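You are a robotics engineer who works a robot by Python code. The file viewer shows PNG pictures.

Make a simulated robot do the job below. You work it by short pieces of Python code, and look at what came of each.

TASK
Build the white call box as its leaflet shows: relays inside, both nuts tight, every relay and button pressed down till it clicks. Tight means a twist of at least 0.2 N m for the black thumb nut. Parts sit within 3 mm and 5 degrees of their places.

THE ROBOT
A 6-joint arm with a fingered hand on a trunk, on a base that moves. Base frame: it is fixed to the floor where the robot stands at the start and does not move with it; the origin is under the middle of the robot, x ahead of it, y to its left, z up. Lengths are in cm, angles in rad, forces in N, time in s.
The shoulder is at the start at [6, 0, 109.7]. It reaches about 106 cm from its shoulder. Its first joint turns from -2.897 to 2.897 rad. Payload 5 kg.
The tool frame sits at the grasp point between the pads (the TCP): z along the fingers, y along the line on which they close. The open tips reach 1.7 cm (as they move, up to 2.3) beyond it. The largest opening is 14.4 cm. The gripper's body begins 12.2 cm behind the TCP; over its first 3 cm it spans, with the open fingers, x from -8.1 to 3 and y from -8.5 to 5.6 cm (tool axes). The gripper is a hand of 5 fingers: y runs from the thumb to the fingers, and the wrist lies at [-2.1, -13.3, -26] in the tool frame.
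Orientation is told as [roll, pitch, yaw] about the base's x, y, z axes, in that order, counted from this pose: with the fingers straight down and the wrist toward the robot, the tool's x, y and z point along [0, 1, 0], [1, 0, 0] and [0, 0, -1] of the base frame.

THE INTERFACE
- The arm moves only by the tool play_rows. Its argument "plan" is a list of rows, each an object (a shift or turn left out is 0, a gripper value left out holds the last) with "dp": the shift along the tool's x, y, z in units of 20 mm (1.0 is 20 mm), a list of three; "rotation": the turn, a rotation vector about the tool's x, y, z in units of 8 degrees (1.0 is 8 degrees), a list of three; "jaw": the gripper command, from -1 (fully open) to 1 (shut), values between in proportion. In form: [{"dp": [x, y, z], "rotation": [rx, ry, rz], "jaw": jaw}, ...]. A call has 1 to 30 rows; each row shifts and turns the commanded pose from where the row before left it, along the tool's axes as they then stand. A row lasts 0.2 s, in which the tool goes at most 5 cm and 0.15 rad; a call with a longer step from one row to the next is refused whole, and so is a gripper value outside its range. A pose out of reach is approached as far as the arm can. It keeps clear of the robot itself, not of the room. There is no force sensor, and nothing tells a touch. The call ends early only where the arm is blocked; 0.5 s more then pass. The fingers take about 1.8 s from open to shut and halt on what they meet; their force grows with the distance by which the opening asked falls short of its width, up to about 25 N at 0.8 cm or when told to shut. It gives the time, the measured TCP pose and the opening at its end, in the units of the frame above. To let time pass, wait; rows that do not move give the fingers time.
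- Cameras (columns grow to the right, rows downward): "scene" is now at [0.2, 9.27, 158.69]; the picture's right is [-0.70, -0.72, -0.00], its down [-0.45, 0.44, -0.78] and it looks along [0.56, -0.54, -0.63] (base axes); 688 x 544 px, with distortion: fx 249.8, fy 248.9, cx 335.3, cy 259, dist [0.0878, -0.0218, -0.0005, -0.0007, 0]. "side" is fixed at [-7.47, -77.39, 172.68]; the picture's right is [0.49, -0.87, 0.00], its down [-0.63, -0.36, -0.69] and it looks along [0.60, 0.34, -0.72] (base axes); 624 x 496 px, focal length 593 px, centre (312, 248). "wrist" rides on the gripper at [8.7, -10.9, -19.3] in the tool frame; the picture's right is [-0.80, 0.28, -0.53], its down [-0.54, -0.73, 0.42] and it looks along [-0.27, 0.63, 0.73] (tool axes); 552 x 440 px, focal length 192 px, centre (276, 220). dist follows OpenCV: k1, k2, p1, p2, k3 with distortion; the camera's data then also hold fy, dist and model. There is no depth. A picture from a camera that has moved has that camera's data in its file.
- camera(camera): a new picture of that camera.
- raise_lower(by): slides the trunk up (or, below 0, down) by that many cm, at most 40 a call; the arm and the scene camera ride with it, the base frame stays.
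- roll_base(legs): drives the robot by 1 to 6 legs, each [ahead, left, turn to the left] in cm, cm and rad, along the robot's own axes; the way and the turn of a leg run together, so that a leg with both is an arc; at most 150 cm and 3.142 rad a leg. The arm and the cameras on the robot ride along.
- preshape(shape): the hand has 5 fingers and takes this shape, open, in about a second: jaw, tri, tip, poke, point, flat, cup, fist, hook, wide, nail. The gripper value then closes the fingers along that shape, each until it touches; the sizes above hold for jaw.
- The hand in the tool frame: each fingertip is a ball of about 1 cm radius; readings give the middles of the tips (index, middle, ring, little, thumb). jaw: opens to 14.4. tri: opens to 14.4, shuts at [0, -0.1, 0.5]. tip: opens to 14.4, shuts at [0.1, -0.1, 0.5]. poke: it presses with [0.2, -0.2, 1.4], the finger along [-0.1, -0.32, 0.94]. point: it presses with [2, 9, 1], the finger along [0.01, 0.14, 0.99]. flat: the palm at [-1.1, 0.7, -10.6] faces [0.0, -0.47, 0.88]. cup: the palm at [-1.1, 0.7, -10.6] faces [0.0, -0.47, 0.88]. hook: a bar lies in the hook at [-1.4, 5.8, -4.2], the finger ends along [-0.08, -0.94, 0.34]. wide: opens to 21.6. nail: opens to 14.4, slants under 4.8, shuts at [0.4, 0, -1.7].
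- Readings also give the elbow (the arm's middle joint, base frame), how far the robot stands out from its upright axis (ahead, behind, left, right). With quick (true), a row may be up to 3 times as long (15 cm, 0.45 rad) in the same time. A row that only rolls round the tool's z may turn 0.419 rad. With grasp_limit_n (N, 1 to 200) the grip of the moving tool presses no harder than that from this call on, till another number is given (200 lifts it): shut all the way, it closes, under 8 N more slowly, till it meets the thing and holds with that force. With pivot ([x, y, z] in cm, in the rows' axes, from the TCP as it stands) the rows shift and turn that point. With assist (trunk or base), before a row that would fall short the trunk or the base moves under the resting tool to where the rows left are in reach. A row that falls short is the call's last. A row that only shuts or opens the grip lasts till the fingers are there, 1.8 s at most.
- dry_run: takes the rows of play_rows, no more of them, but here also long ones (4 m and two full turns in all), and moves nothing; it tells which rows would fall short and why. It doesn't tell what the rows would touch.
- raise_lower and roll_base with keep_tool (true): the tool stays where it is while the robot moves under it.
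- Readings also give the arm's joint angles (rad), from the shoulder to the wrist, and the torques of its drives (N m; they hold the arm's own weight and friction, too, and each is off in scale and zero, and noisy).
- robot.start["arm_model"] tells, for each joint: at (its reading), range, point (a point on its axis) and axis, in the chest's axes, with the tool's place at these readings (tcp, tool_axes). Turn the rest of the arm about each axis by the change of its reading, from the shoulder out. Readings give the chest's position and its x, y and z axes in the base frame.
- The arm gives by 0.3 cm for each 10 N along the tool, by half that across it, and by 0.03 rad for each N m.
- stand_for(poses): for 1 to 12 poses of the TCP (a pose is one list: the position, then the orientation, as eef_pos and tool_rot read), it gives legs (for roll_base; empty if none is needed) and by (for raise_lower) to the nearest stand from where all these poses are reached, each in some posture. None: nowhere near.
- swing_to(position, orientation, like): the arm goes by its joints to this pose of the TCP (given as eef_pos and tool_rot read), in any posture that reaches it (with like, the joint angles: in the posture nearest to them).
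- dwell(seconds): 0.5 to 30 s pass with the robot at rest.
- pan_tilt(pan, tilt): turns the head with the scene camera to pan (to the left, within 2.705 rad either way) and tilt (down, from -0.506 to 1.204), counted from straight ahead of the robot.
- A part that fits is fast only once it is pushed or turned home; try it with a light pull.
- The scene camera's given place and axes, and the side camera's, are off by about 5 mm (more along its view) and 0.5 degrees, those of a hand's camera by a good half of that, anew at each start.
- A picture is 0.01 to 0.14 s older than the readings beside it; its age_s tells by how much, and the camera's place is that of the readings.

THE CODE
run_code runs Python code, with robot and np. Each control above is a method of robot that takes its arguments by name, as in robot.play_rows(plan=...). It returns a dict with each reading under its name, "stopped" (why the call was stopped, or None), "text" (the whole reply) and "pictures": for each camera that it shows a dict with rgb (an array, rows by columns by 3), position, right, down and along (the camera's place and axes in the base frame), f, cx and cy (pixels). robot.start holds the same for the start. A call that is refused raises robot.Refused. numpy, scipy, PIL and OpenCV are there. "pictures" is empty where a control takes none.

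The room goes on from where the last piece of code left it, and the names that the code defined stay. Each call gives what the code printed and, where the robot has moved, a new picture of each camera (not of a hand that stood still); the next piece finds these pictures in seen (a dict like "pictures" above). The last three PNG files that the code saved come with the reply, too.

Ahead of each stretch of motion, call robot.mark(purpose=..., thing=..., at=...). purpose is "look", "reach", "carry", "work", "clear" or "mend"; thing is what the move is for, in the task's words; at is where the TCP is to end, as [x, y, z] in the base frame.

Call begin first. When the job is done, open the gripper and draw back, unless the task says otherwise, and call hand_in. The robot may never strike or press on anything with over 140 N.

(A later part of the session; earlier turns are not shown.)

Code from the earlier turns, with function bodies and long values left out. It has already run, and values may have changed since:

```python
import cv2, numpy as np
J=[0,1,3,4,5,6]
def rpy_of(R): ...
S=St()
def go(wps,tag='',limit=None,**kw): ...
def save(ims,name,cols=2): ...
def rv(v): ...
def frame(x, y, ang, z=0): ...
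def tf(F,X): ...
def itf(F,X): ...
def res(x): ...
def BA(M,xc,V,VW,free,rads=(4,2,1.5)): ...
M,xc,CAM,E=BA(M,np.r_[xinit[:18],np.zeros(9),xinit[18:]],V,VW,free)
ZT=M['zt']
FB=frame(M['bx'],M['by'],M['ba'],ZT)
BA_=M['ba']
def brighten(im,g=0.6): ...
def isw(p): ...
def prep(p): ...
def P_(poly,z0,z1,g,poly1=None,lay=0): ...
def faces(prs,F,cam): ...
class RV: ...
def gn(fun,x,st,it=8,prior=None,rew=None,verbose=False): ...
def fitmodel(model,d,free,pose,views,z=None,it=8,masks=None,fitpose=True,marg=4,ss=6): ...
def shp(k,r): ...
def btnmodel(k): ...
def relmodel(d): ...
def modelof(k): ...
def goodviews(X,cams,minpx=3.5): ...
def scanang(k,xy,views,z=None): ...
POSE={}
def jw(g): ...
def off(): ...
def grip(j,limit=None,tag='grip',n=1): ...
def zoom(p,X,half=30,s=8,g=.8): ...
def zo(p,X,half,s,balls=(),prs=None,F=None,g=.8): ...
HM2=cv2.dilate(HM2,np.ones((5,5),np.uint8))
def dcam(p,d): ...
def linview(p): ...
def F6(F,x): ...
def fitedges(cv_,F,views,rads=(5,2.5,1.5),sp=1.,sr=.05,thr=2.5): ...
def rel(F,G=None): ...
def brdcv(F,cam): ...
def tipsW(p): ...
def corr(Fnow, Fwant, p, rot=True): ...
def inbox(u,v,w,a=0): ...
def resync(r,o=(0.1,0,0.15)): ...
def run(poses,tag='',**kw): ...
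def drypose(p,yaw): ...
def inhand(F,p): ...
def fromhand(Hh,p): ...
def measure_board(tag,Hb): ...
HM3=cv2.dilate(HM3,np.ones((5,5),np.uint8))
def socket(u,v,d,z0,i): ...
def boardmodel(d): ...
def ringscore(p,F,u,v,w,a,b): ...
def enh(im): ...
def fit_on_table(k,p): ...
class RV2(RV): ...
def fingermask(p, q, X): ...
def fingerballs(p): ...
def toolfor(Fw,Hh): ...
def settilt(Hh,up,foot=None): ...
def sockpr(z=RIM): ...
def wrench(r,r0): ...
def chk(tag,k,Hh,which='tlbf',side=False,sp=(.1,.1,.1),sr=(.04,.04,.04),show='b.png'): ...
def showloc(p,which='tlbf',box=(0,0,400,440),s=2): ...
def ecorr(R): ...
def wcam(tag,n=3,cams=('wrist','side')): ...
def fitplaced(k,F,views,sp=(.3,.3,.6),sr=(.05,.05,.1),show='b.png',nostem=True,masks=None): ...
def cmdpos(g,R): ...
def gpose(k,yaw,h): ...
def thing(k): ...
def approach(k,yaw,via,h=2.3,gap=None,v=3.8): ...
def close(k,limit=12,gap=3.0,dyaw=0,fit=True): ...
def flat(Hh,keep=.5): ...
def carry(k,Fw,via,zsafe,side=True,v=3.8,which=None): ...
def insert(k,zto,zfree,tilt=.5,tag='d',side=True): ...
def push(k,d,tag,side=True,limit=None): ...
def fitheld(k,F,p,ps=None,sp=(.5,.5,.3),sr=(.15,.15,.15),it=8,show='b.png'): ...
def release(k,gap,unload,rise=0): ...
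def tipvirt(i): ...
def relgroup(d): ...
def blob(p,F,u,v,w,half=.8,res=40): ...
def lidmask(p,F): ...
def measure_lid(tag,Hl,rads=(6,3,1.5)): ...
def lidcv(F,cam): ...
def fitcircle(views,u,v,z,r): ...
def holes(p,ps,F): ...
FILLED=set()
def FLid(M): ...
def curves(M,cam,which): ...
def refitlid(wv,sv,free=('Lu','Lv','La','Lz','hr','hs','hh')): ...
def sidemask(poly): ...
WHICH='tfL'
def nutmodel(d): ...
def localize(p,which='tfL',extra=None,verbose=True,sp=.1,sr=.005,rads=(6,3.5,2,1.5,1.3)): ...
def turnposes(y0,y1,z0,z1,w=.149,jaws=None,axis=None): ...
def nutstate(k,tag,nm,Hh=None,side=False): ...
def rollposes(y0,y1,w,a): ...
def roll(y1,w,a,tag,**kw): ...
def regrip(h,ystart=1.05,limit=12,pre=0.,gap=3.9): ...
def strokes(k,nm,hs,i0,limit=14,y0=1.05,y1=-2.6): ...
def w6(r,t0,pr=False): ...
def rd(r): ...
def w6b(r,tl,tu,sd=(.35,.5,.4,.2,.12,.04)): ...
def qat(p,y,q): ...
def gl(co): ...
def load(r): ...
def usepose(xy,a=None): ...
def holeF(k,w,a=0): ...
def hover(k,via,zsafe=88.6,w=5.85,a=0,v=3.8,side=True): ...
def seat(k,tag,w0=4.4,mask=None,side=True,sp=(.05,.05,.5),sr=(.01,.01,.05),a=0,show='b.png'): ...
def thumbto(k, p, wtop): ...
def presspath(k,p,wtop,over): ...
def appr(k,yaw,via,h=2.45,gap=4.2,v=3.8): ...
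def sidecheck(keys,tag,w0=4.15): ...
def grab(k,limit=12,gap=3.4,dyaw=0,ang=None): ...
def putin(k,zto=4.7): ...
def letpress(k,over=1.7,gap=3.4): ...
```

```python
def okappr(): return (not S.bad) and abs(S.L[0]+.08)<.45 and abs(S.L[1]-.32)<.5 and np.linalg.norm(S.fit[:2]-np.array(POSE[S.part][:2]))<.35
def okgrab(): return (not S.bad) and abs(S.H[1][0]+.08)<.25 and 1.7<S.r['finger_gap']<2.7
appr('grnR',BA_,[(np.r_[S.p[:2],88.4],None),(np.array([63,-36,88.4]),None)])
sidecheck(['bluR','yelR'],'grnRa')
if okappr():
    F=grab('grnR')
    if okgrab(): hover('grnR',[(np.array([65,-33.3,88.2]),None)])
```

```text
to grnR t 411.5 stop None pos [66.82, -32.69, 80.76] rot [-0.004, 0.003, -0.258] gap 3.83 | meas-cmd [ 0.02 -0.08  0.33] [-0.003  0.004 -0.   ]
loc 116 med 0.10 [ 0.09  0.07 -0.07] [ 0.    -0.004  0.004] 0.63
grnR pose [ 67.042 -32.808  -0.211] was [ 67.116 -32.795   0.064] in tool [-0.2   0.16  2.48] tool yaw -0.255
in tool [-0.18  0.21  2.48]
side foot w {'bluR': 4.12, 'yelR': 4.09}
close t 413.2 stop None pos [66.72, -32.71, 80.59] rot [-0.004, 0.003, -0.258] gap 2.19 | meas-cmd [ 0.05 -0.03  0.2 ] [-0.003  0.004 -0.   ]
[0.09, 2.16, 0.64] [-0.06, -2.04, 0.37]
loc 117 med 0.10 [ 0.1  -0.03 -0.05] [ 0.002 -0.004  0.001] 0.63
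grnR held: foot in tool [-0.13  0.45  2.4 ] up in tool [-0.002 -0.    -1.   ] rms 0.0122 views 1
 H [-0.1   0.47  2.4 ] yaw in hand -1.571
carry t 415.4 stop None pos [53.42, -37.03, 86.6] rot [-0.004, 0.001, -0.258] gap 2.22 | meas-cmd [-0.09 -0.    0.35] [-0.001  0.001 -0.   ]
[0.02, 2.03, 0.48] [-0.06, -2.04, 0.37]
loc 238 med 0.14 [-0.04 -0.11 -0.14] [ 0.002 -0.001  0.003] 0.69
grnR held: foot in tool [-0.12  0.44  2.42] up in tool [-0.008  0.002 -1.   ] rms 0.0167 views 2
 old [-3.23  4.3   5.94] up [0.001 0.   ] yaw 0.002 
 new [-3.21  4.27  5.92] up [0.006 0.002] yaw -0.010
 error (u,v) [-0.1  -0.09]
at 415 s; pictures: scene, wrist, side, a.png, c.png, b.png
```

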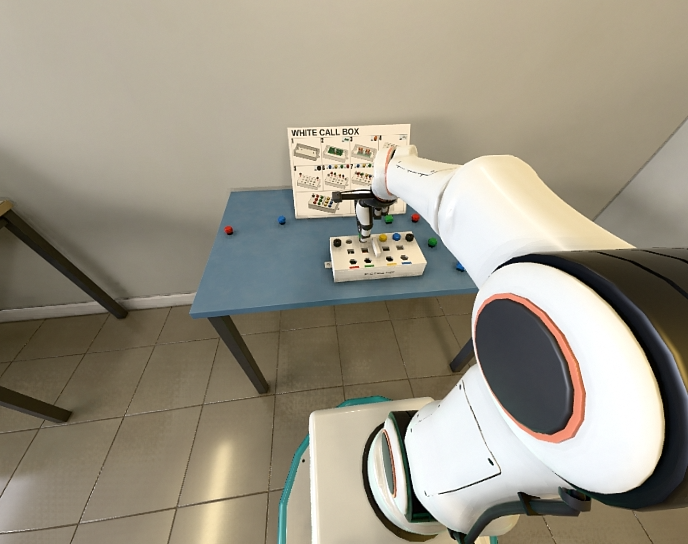

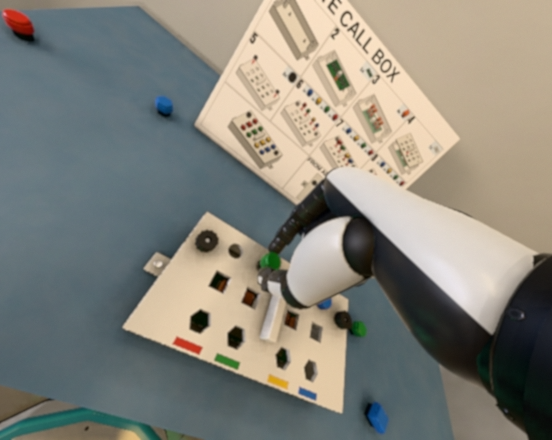

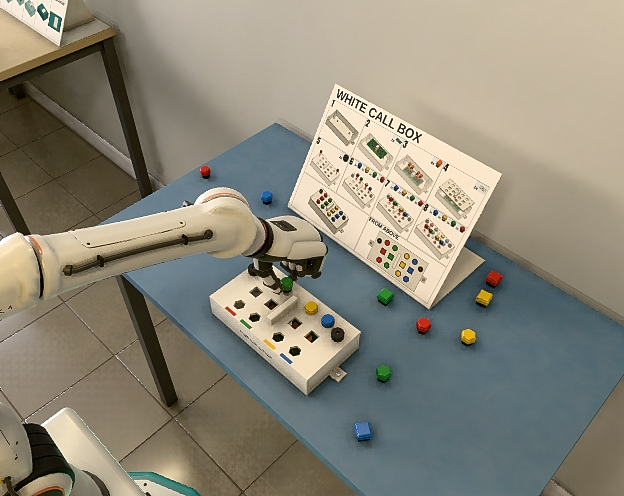

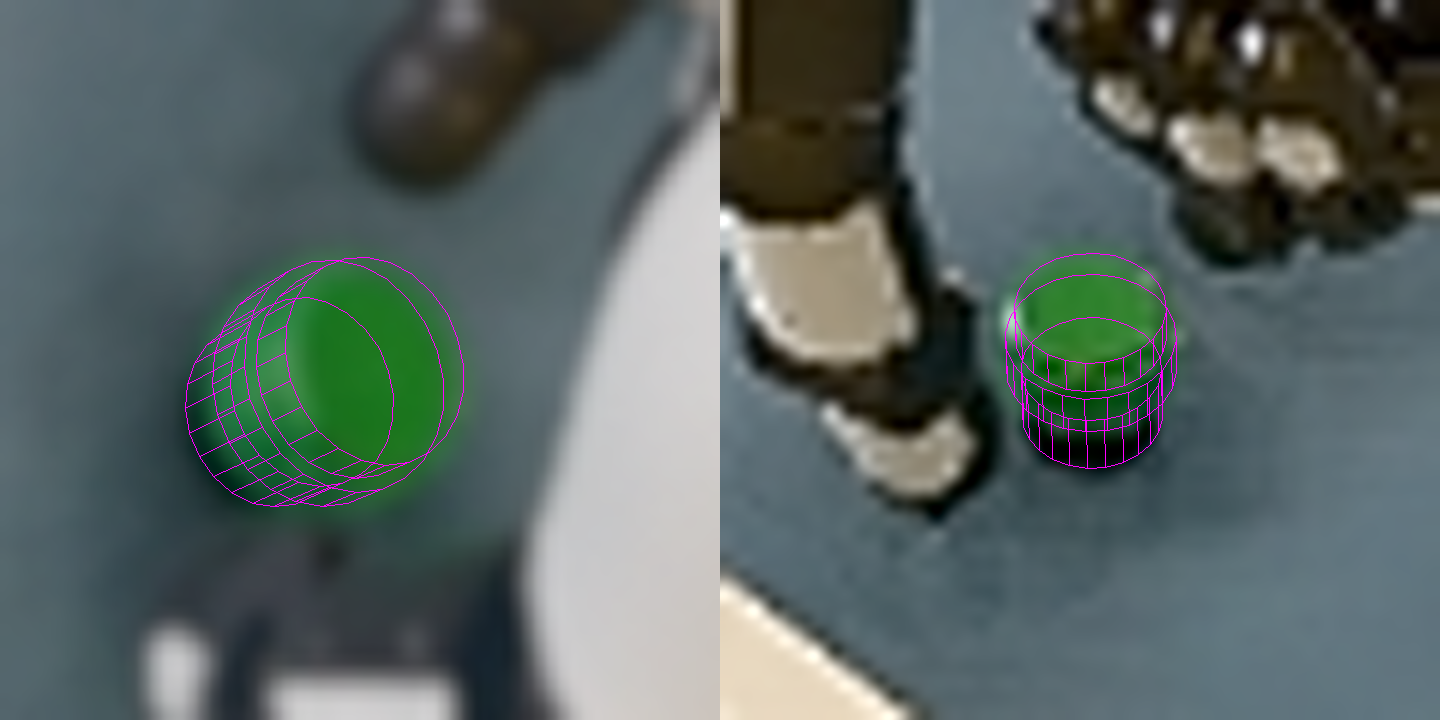

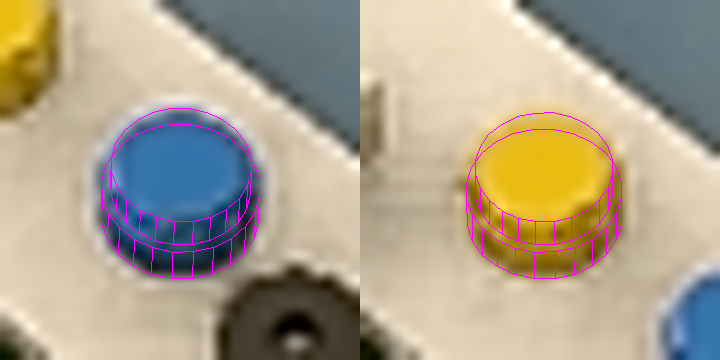

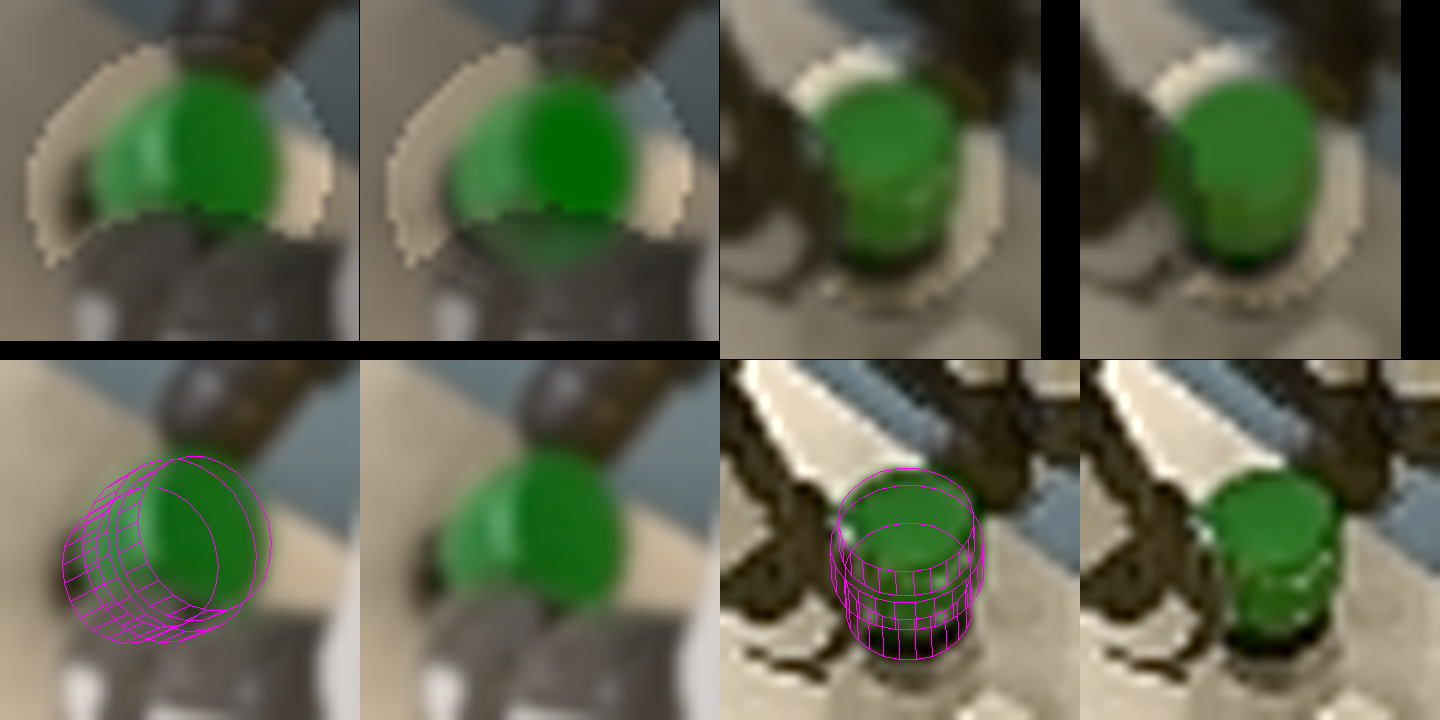

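```python
if putin('grnR'): letpress('grnR')
for y in (BA_,0.1,0.3):
    g,Rg=gpose('redR',y,2.45);print(y,drypose(g,y)[:200], qat(g,y,S.r['joint angles'])[0].round(2))
```

```text
insert t 417.0 stop None pos [53.49, -37.14, 85.37] rot [-0.004, 0.003, -0.258] gap 2.19 | meas-cmd [-0.08  0.    0.34] [-0.001  0.003 -0.   ]
F [-0.2 -0.3 -0.3] [0.17, 2.02, 0.44]
loc 229 med 0.15 [ 0.01 -0.06 -0.07] [ 0.002 -0.001  0.002] 0.66
grnR held: foot in tool [-0.1   0.47  2.44] up in tool [-0.016  0.004 -1.   ] rms 0.0157 views 2
 old [-3.1   4.41  4.73] up [0.005 0.004] yaw -0.010 
 new [-3.11  4.44  4.7 ] up [0.014 0.006] yaw -0.016
inserted -0.3 4.7
open t 418.5 stop None pos [53.51, -37.14, 85.37] rot [-0.004, 0.003, -0.258] gap 3.4 | meas-cmd [-0.06  0.    0.34] [-0.001  0.003 -0.   ]
loc 238 med 0.15 [ 0.01 -0.07 -0.07] [ 0.002 -0.001  0.002] 0.67
grnR foot w [4.27, 4.03]
press t 421.0 stop None pos [56.19, -37.88, 86.37] rot [0.001, 0.01, -0.258] gap 3.66 | meas-cmd [-0.04 -0.01  1.81] [ 0.006  0.009 -0.   ]
press force [-5.1  2.7 22.9] [0.02, -2.78, 0.44]
loc 232 med 0.11 [ 0.07  0.03 -0.07] [ 0.002 -0.003  0.002] 0.64
grnR foot w [3.79, 3.69]
thumb tcp z 86.39 (seated: 86.44)
-0.25762311612612565 every row is in reach [-0.65  0.78  0.    0.97 -0.77  1.06  0.57]
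0.1 every row is in reach [-0.58  0.72  0.    1.06 -0.43  0.85  0.11]
0.3 every row is in reach [-0.54  0.73  0.    1.05 -0.2   0.83 -0.24]
at 421 s; pictures: scene, wrist, side, b.png, c.png, a.png
```

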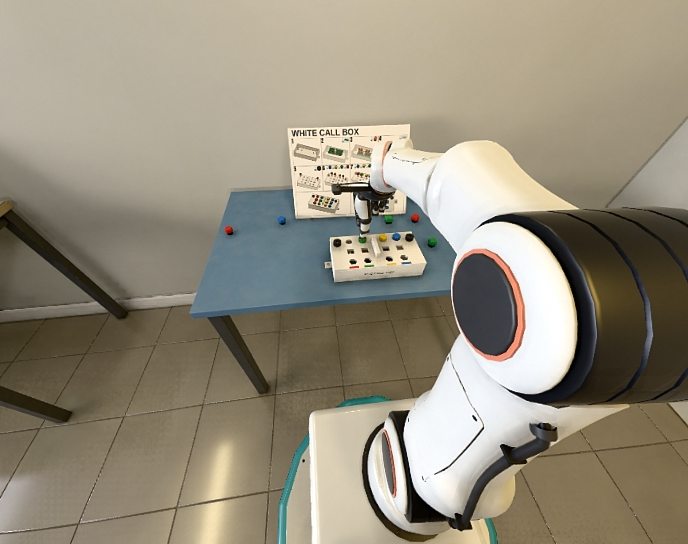

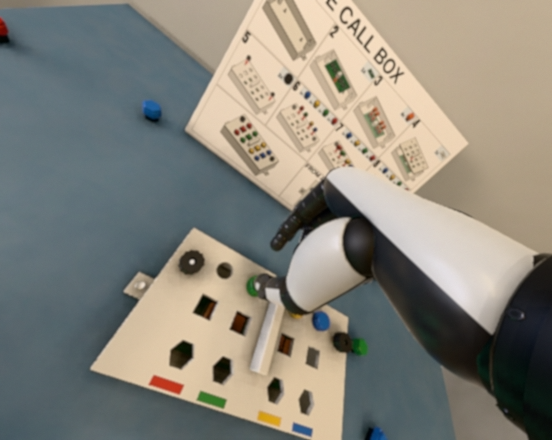

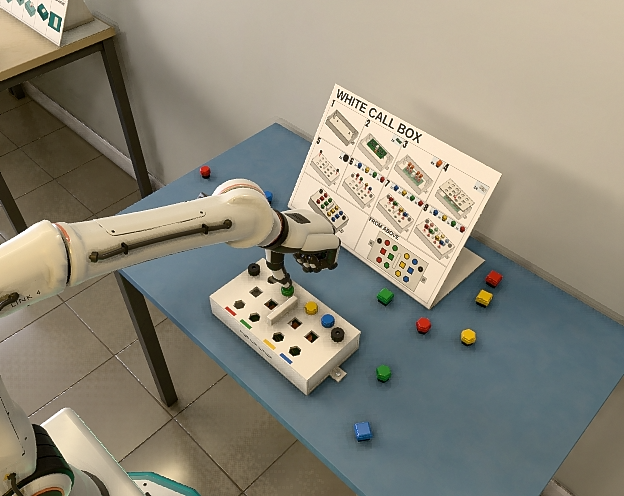

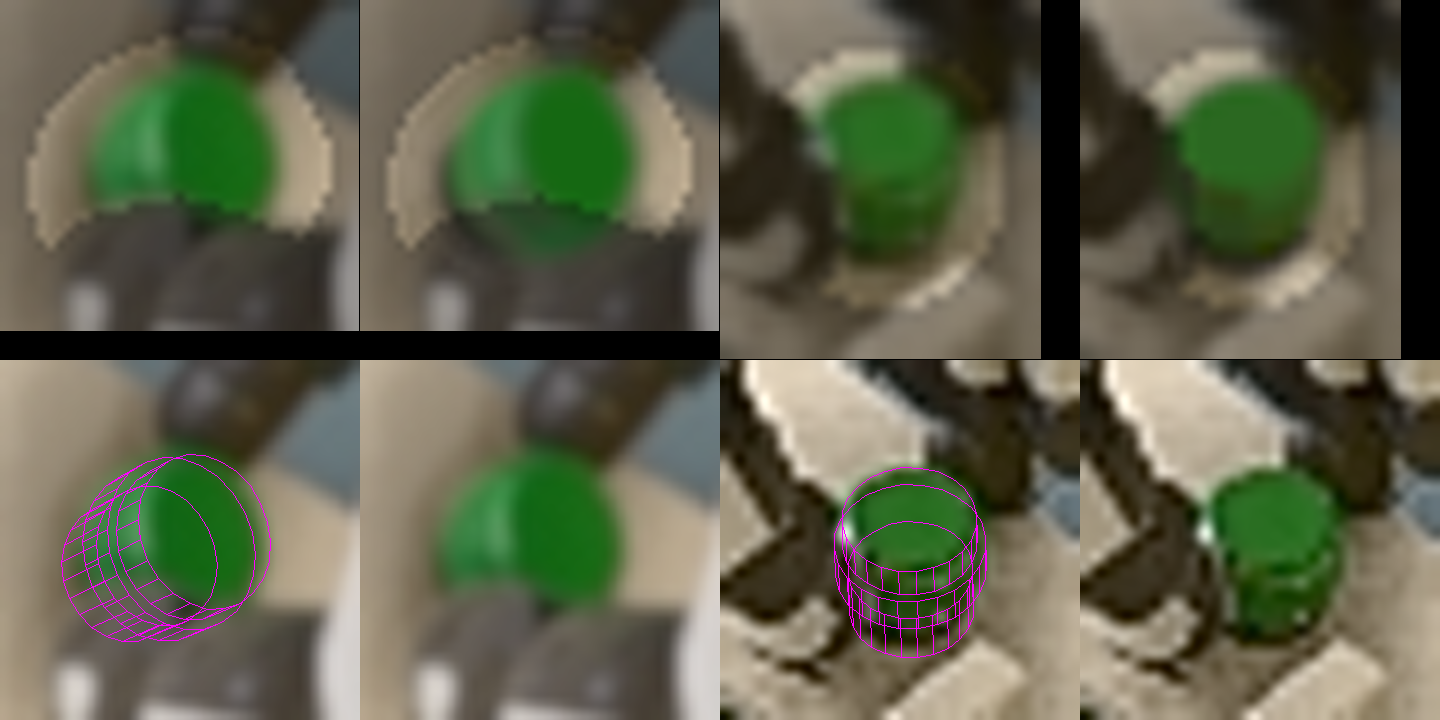

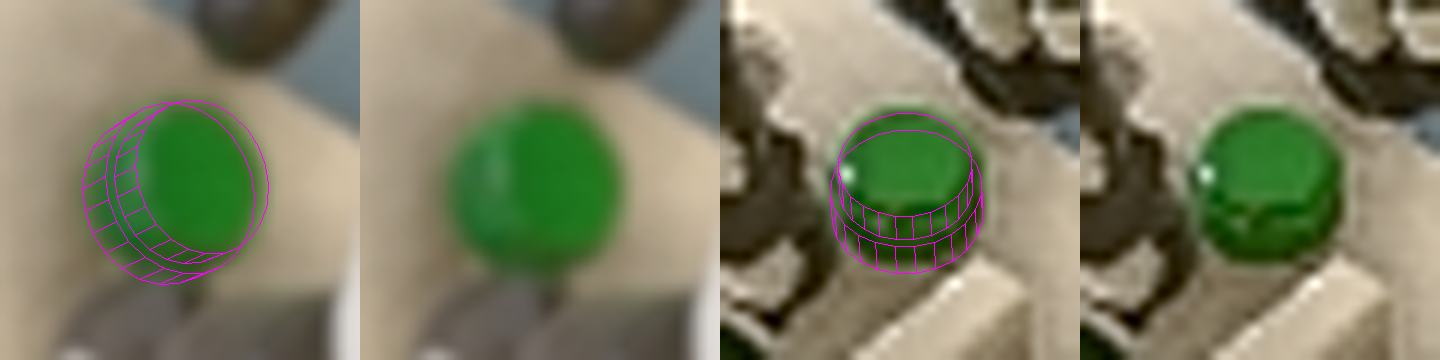

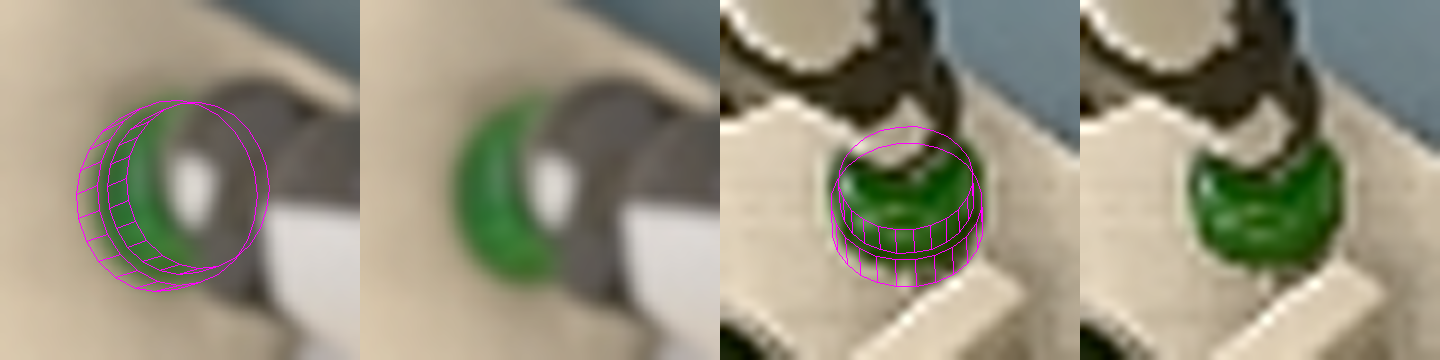

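```python
appr('redR',BA_+.15,[(np.r_[S.p[:2],88.4],None),(np.array([73.5,-6.5,88.4]),BA_+.15)],v=4.4)
sidecheck(['bluR','yelR','grnR'],'redRa');print(okappr())
```

```text
to redR t 425.4 stop None pos [78.95, 1.78, 80.72] rot [0.0, 0.001, -0.112] gap 4.04 | meas-cmd [-0.   -0.16  0.29] [ 0.     0.001 -0.004]
loc 2 med 0.32 [0.04 0.01 0.01] [-0.     0.     0.003] 0.62
redR pose [79.173  1.718 -0.143] was [79.258  1.741 -0.036] in tool [-0.2   0.24  2.54] tool yaw -0.109
in tool [-0.18  0.29  2.54]
side foot w {'bluR': 4.12, 'yelR': 4.09, 'grnR': 4.0}
True
at 425 s; pictures: scene, wrist, side, a.png, c.png
```

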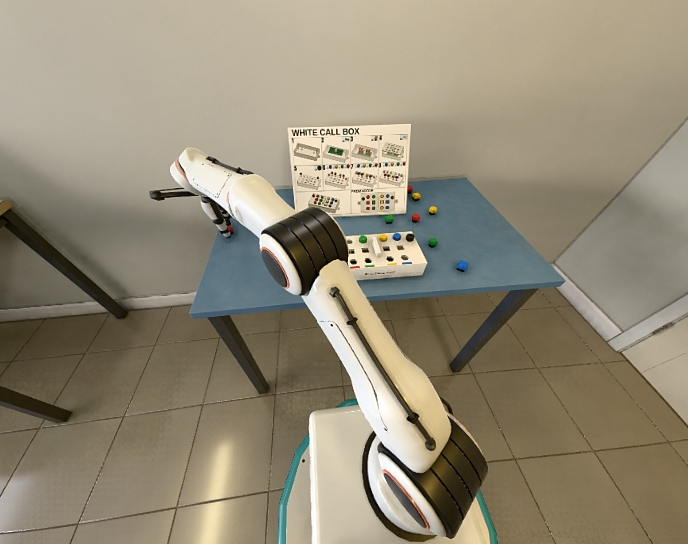

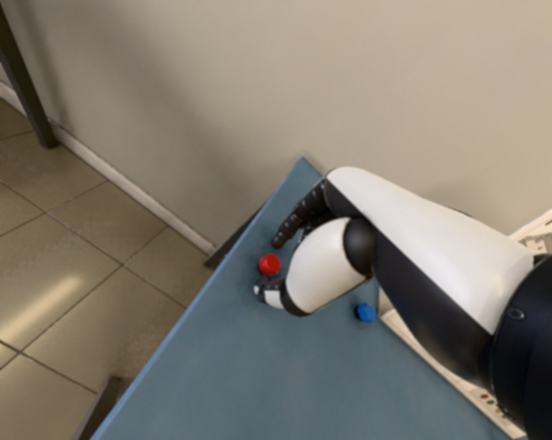

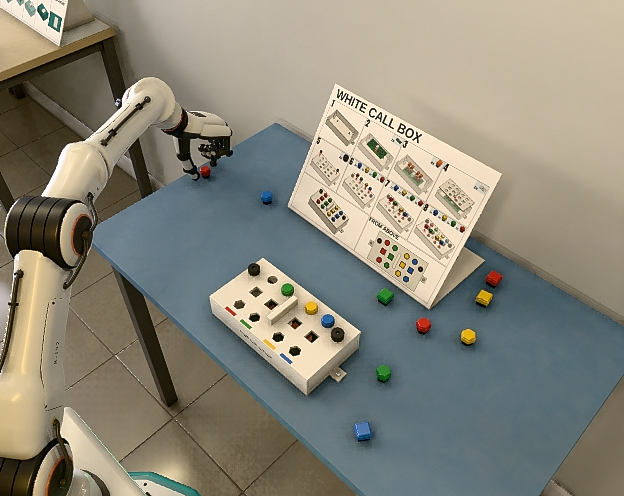

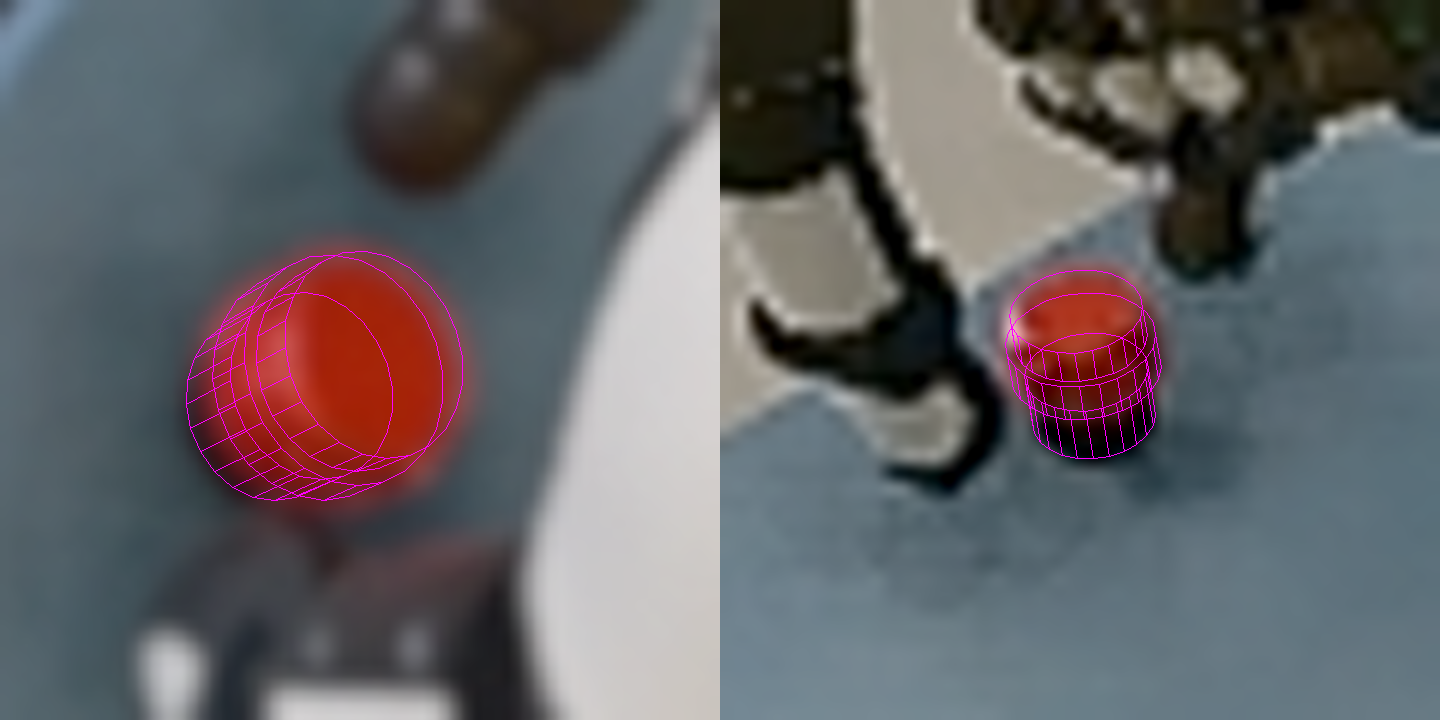

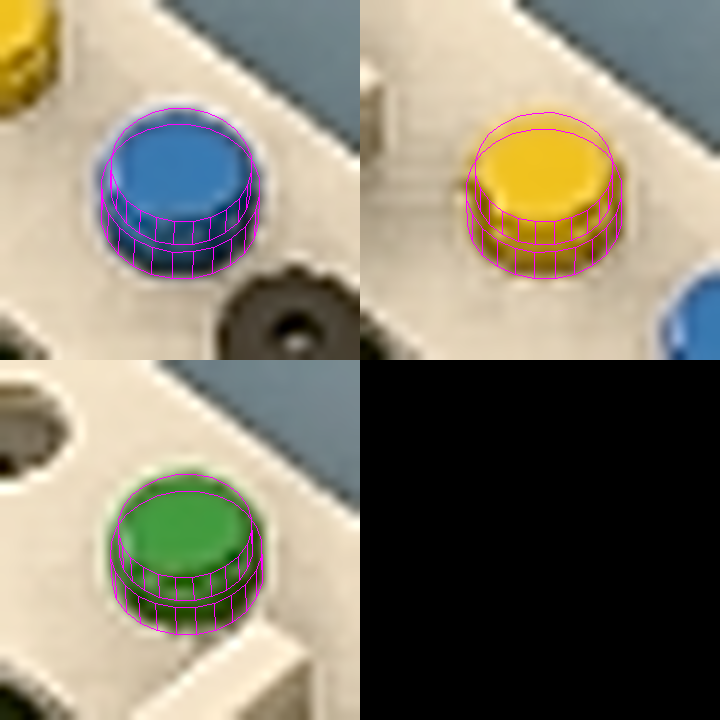

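```python
F=grab('redR')
if okgrab(): hover('redR',[(np.array([74,-5.5,88.6]),None)],v=4.4)
```

```text
close t 426.8 stop None pos [78.89, 1.78, 80.53] rot [-0.002, 0.003, -0.112] gap 2.18 | meas-cmd [-0.02 -0.06  0.2 ] [-0.002  0.003 -0.004]
[0.09, 1.93, 0.53] [0.05, -2.19, 0.37]
loc 3 med 0.05 [0.05 0.01 0.02] [-0.    -0.     0.003] 0.62
redR held: foot in tool [-0.07  0.3   2.45] up in tool [-0.003 -0.001 -1.   ] rms 0.0143 views 1
 H [-0.04  0.31  2.45] yaw in hand -1.571
carry t 430.8 stop None pos [54.72, -32.84, 86.63] rot [-0.004, 0.001, -0.255] gap 1.97 | meas-cmd [-0.03  0.13  0.33] [-0.001 -0.     0.002]
[0.09, 1.93, 0.53] [0.0, -2.09, 0.45]
loc 226 med 0.10 [ 0.17  0.01 -0.06] [ 0.003 -0.     0.003] 0.64
redR held: foot in tool [-0.12  0.32  2.5 ] up in tool [-0.003 -0.001 -1.   ] rms 0.0173 views 2
 old [-7.49  4.38  5.93] up [-0. -0.] yaw 0.005 
 new [-7.41  4.4   5.88] up [0. 0.] yaw -0.036
 error (u,v) [0.   0.05]
at 431 s; pictures: scene, wrist, side, b.png
```

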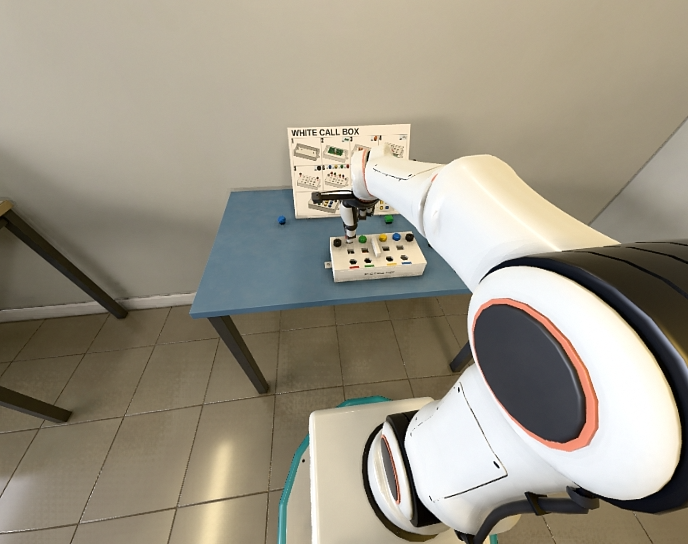

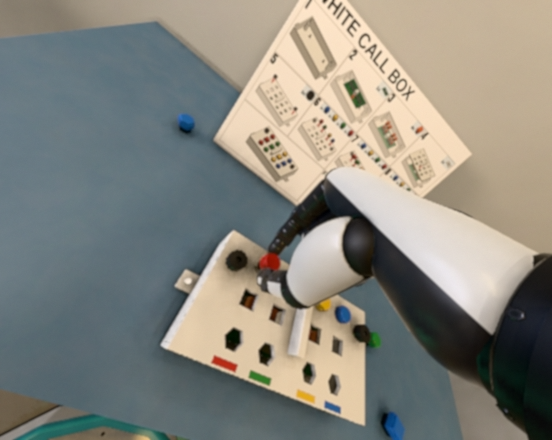

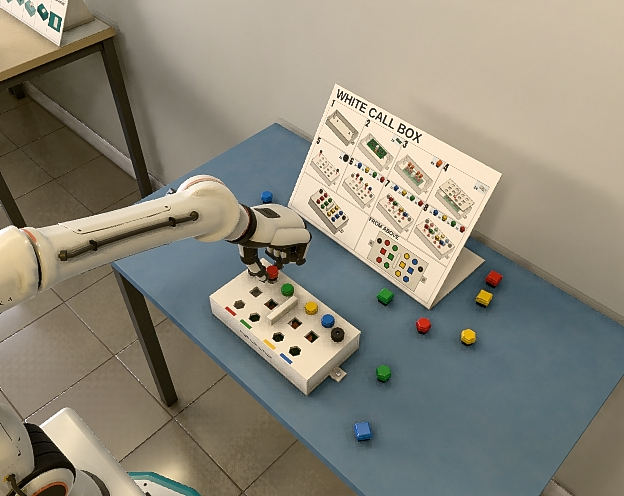

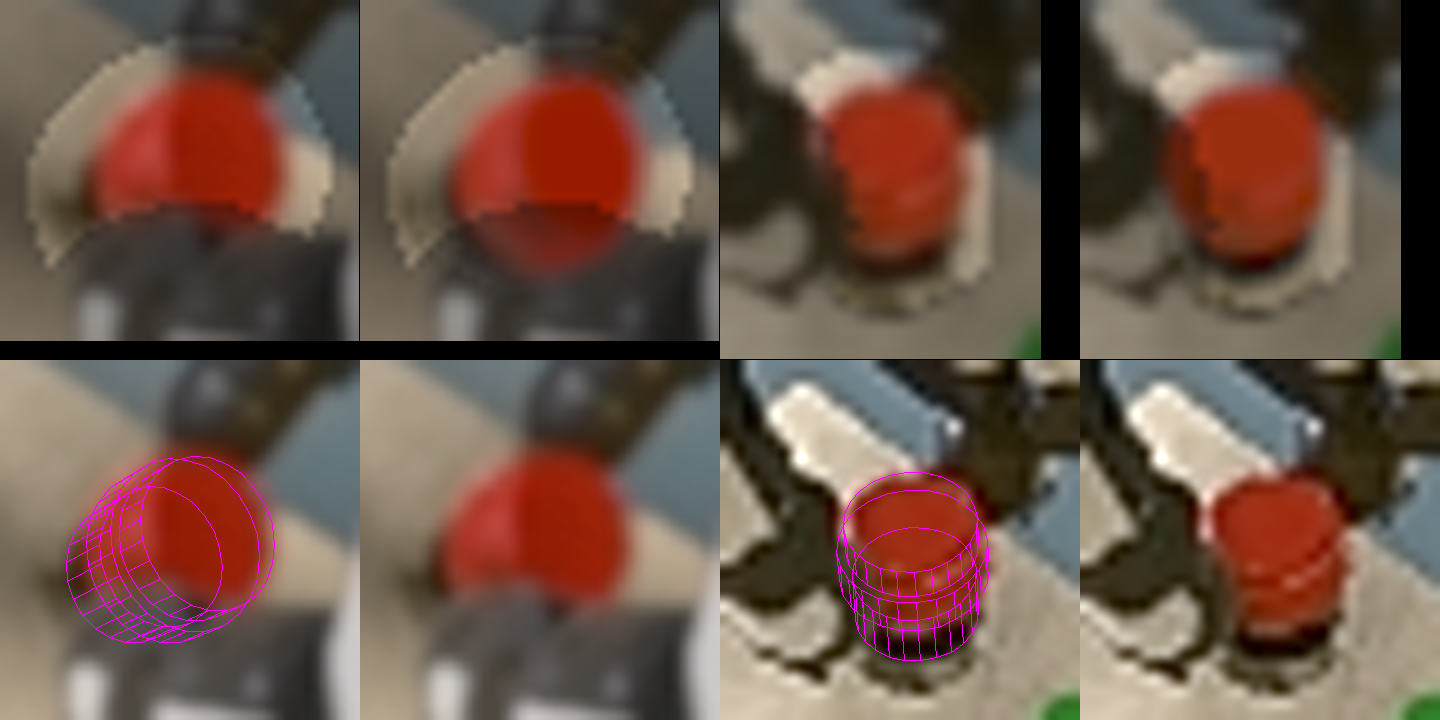

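```python
if putin('redR'): letpress('redR')
for k,y in [('bluS',-.88),('bluS',.69),('grnS',-.21),('yelS',-.09),('redS',-.184),('yelH',-.145),('redH',.21),('redH',-.84),('grnH',.107),('bluH',-.098)]:
    g,Rg=gpose(k,y,2.45);qq,ok=qat(g,y,S.r['joint angles']);print(k,y,drypose(g,y)[:150],qq[J].round(2),ok)
for k in ['redS','bluS','redH','grnH','bluH']:
    g=holeF(k,7.1)[1];qq,ok=qat(g,BA_,S.r['joint angles']);print('hole',k,g.round(1),qq[J].round(2),ok)
```

```text
insert t 432.3 stop None pos [54.67, -32.93, 85.48] rot [-0.004, 0.001, -0.253] gap 1.97 | meas-cmd [-0.03  0.02  0.37] [-0.001 -0.     0.004]
F [-0.8 -0.6  0.6] [0.09, 1.93, 0.53]
loc 231 med 0.13 [ 0.1  -0.01  0.03] [0.001 0.    0.   ] 0.59
redR held: foot in tool [-0.08  0.36  2.49] up in tool [-0.029 -0.017 -0.999] rms 0.0170 views 2
 old [-7.45  4.28  4.78] up [-0.  0.] yaw -0.036 
 new [-7.5   4.32  4.79] up [ 0.026 -0.015] yaw -0.057
inserted 0.6 4.79
open t 434.0 stop None pos [54.66, -32.92, 85.5] rot [-0.004, 0.001, -0.253] gap 3.27 | meas-cmd [-0.04  0.03  0.39] [-0.001 -0.     0.004]
loc 237 med 0.12 [ 0.1  -0.02  0.01] [ 0.001 -0.     0.   ] 0.59
redR foot w [4.27, 4.17]
press t 436.5 stop None pos [57.47, -33.84, 86.32] rot [0.001, 0.013, -0.253] gap 3.5 | meas-cmd [ 0.04 -0.07  1.88] [0.007 0.01  0.004]
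press force [-5.4  1.2 23.7] [-0.09, -2.76, 0.34]
loc 225 med 0.10 [-0.02 -0.03 -0.05] [0.002 0.    0.001] 0.61
redR foot w [4.07, 4.07]
thumb tcp z 86.39 (seated: 86.44)
bluS -0.88 every row is in reach [ 0.63 -0.09  2.17 -0.12  0.48 -0.12] True
bluS 0.69 every row is in reach [ 0.84  0.36  1.62  0.16  1.63 -2.47] True
grnS -0.21 every row is in reach [ 0.28  0.41  1.55  0.18  0.68 -0.74] True
yelS -0.09 would fall short: row 1 (row 1: the arm is stretched; short by 1.7 cm and 0.0 rad; the last pose is in reach with the trunk moved by 10.0 cm; with ass [ 0.44  1.09  0.43  0.04  1.27 -1.03] False
redS -0.184 would fall short: row 1 (row 1: the arm is stretched; short by 6.1 cm and 0.0 rad; no clear posture reaches the last pose from here; it does with the  [ 0.38  1.16  0.33 -0.04  1.23 -0.83] False
yelH -0.145 every row is in reach [ 0.53  0.74  1.04  0.21  1.03 -1.14] True
redH 0.21 every row is in reach [ 0.5   0.63  1.21  0.32  1.16 -1.55] True
redH -0.84 every row is in reach [ 0.3   0.44  1.51 -0.48  0.68  0.31] True
grnH 0.107 every row is in reach [ 0.63  0.29  1.73  0.44  1.03 -1.66] True
bluH -0.098 every row is in reach [-0.35  0.58  1.29 -0.39  0.74  0.12] True
hole redS [ 50.9 -32.1  85.3] [-0.05 -0.21  2.17 -0.22  0.62 -0.07] True
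hole bluS [ 47.1 -46.6  85.3] [ 0.36 -0.14  2.1   0.2   0.69 -0.78] True
hole redH [ 46.7 -31.   85.3] [-0.05 -0.33  2.28 -0.23  0.65 -0.06] True
hole grnH [ 45.6 -35.1  85.3] [ 0.08 -0.33  2.27 -0.08  0.65 -0.3 ] True
hole bluH [ 42.9 -45.5  85.3] [ 0.4  -0.26  2.21  0.22  0.72 -0.85] True
at 437 s; pictures: scene, wrist, side, b.png, c.png, a.png
```

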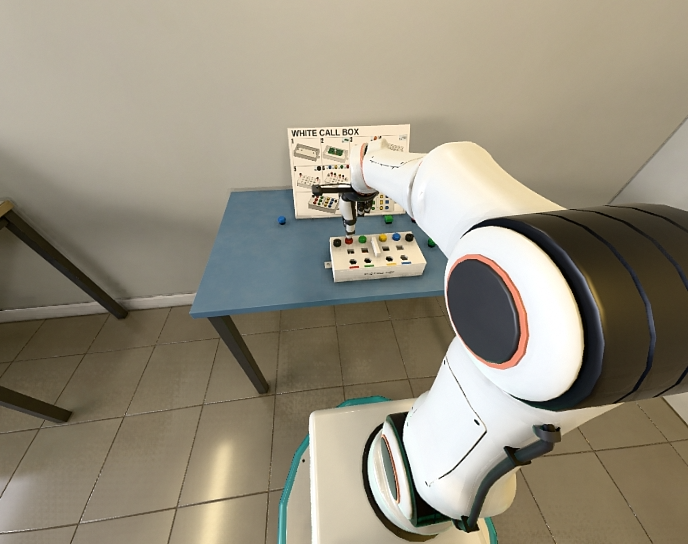

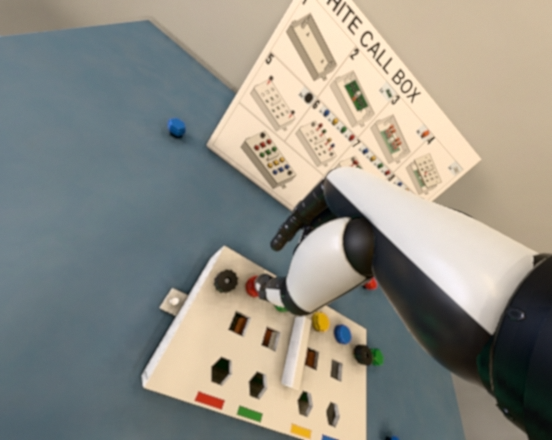

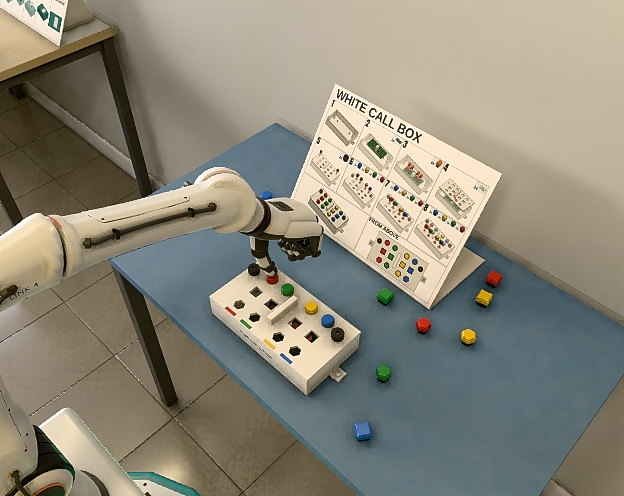

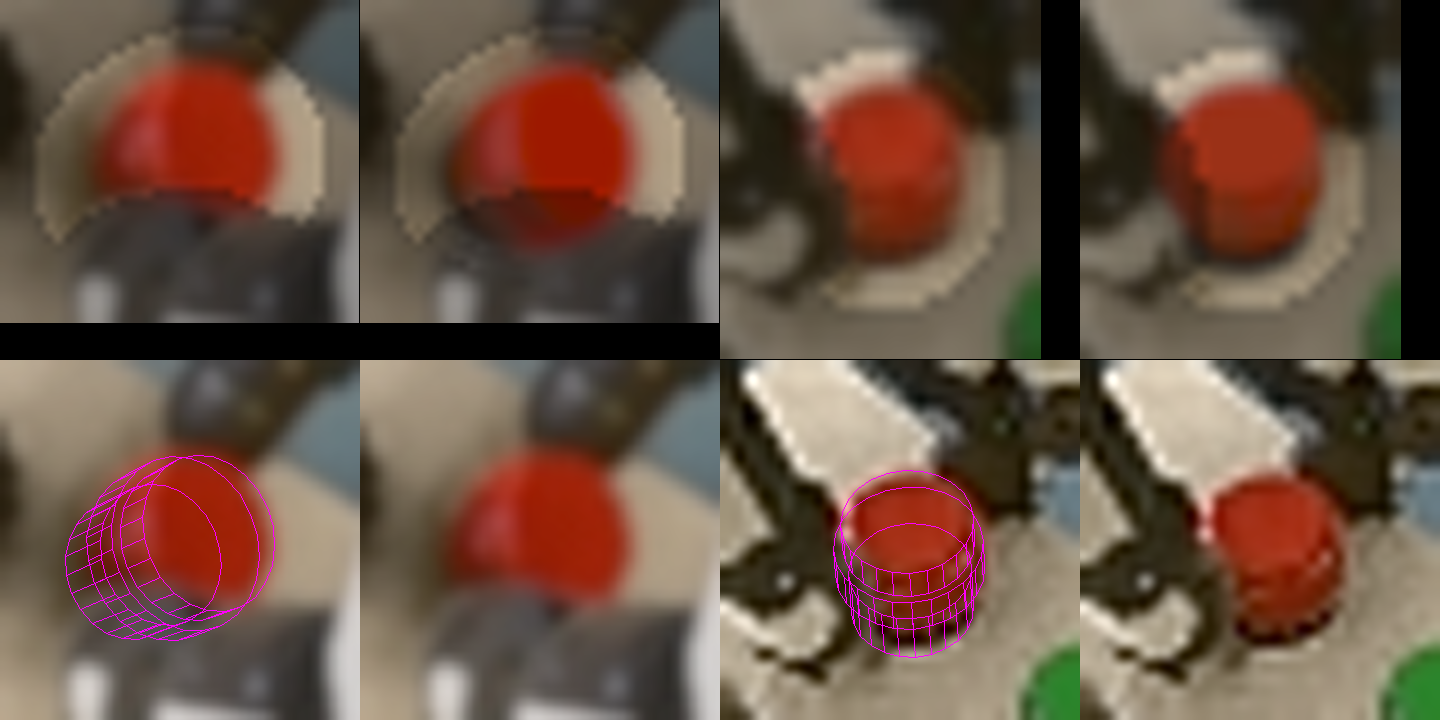

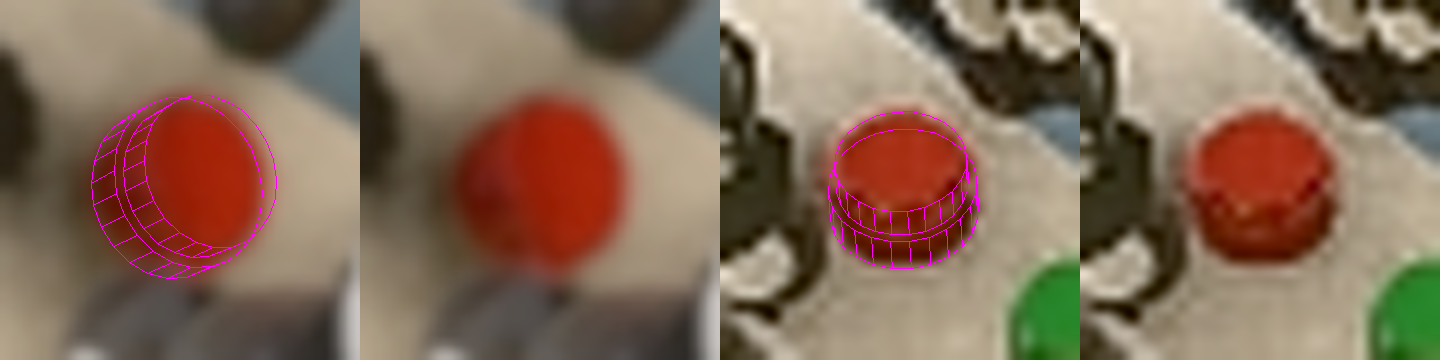

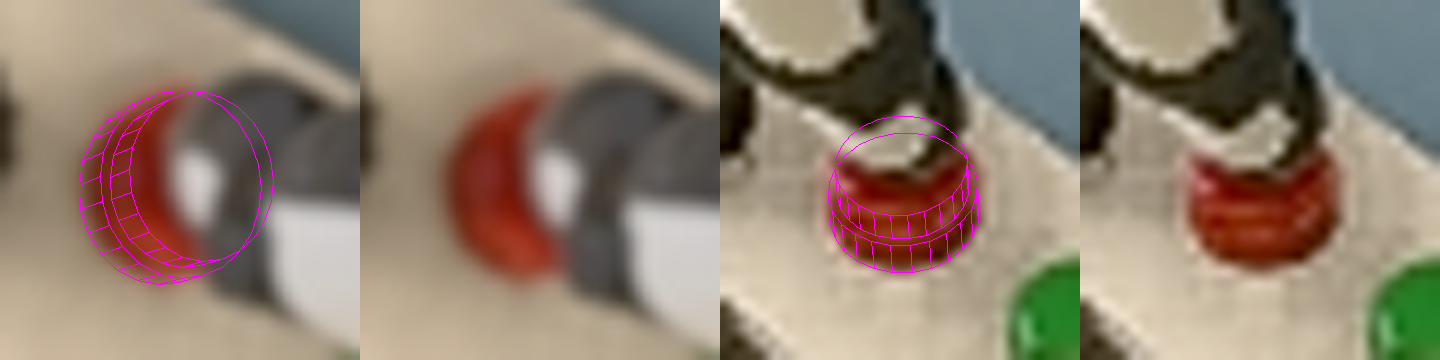

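```python
def nearang(k,yaw):
    per=np.pi/2 if k[-1]=='S' else np.pi/3;a=POSE[k][2];return a+per*np.round((yaw-a)/per)
POSE['bluS']=np.array([*POSE['bluS'][:2],nearang('bluS',-.88)]);print(POSE['bluS'])
appr('bluS',POSE['bluS'][2],[(np.r_[S.p[:2],88.5],None),(np.array([39.3,-58.8,88.5]),-.8)],h=2.5,v=4.2)
sidecheck(['bluR','yelR','grnR','redR'],'bluSa');print(okappr())
```

```text
[ 36.944 -62.085  -0.881]
to bluS t 439.6 stop None pos [36.56, -61.98, 80.8] rot [0.003, 0.001, -0.883] gap 4.04 | meas-cmd [-0.02 -0.05  0.32] [ 0.003 -0.002 -0.002]
loc 99 med 0.10 [-0.14 -0.05  0.02] [ 0.004  0.003 -0.001] 0.64
bluS pose [ 36.929 -62.18   -0.862] was [ 36.944 -62.085  -0.881] in tool [-0.1   0.45  2.61] tool yaw -0.883
in tool [-0.05  0.41  2.61]
side foot w {'bluR': 4.12, 'yelR': 4.09, 'grnR': 4.0, 'redR': 4.08}
True
at 440 s; pictures: scene, wrist, side, a.png, c.png
```

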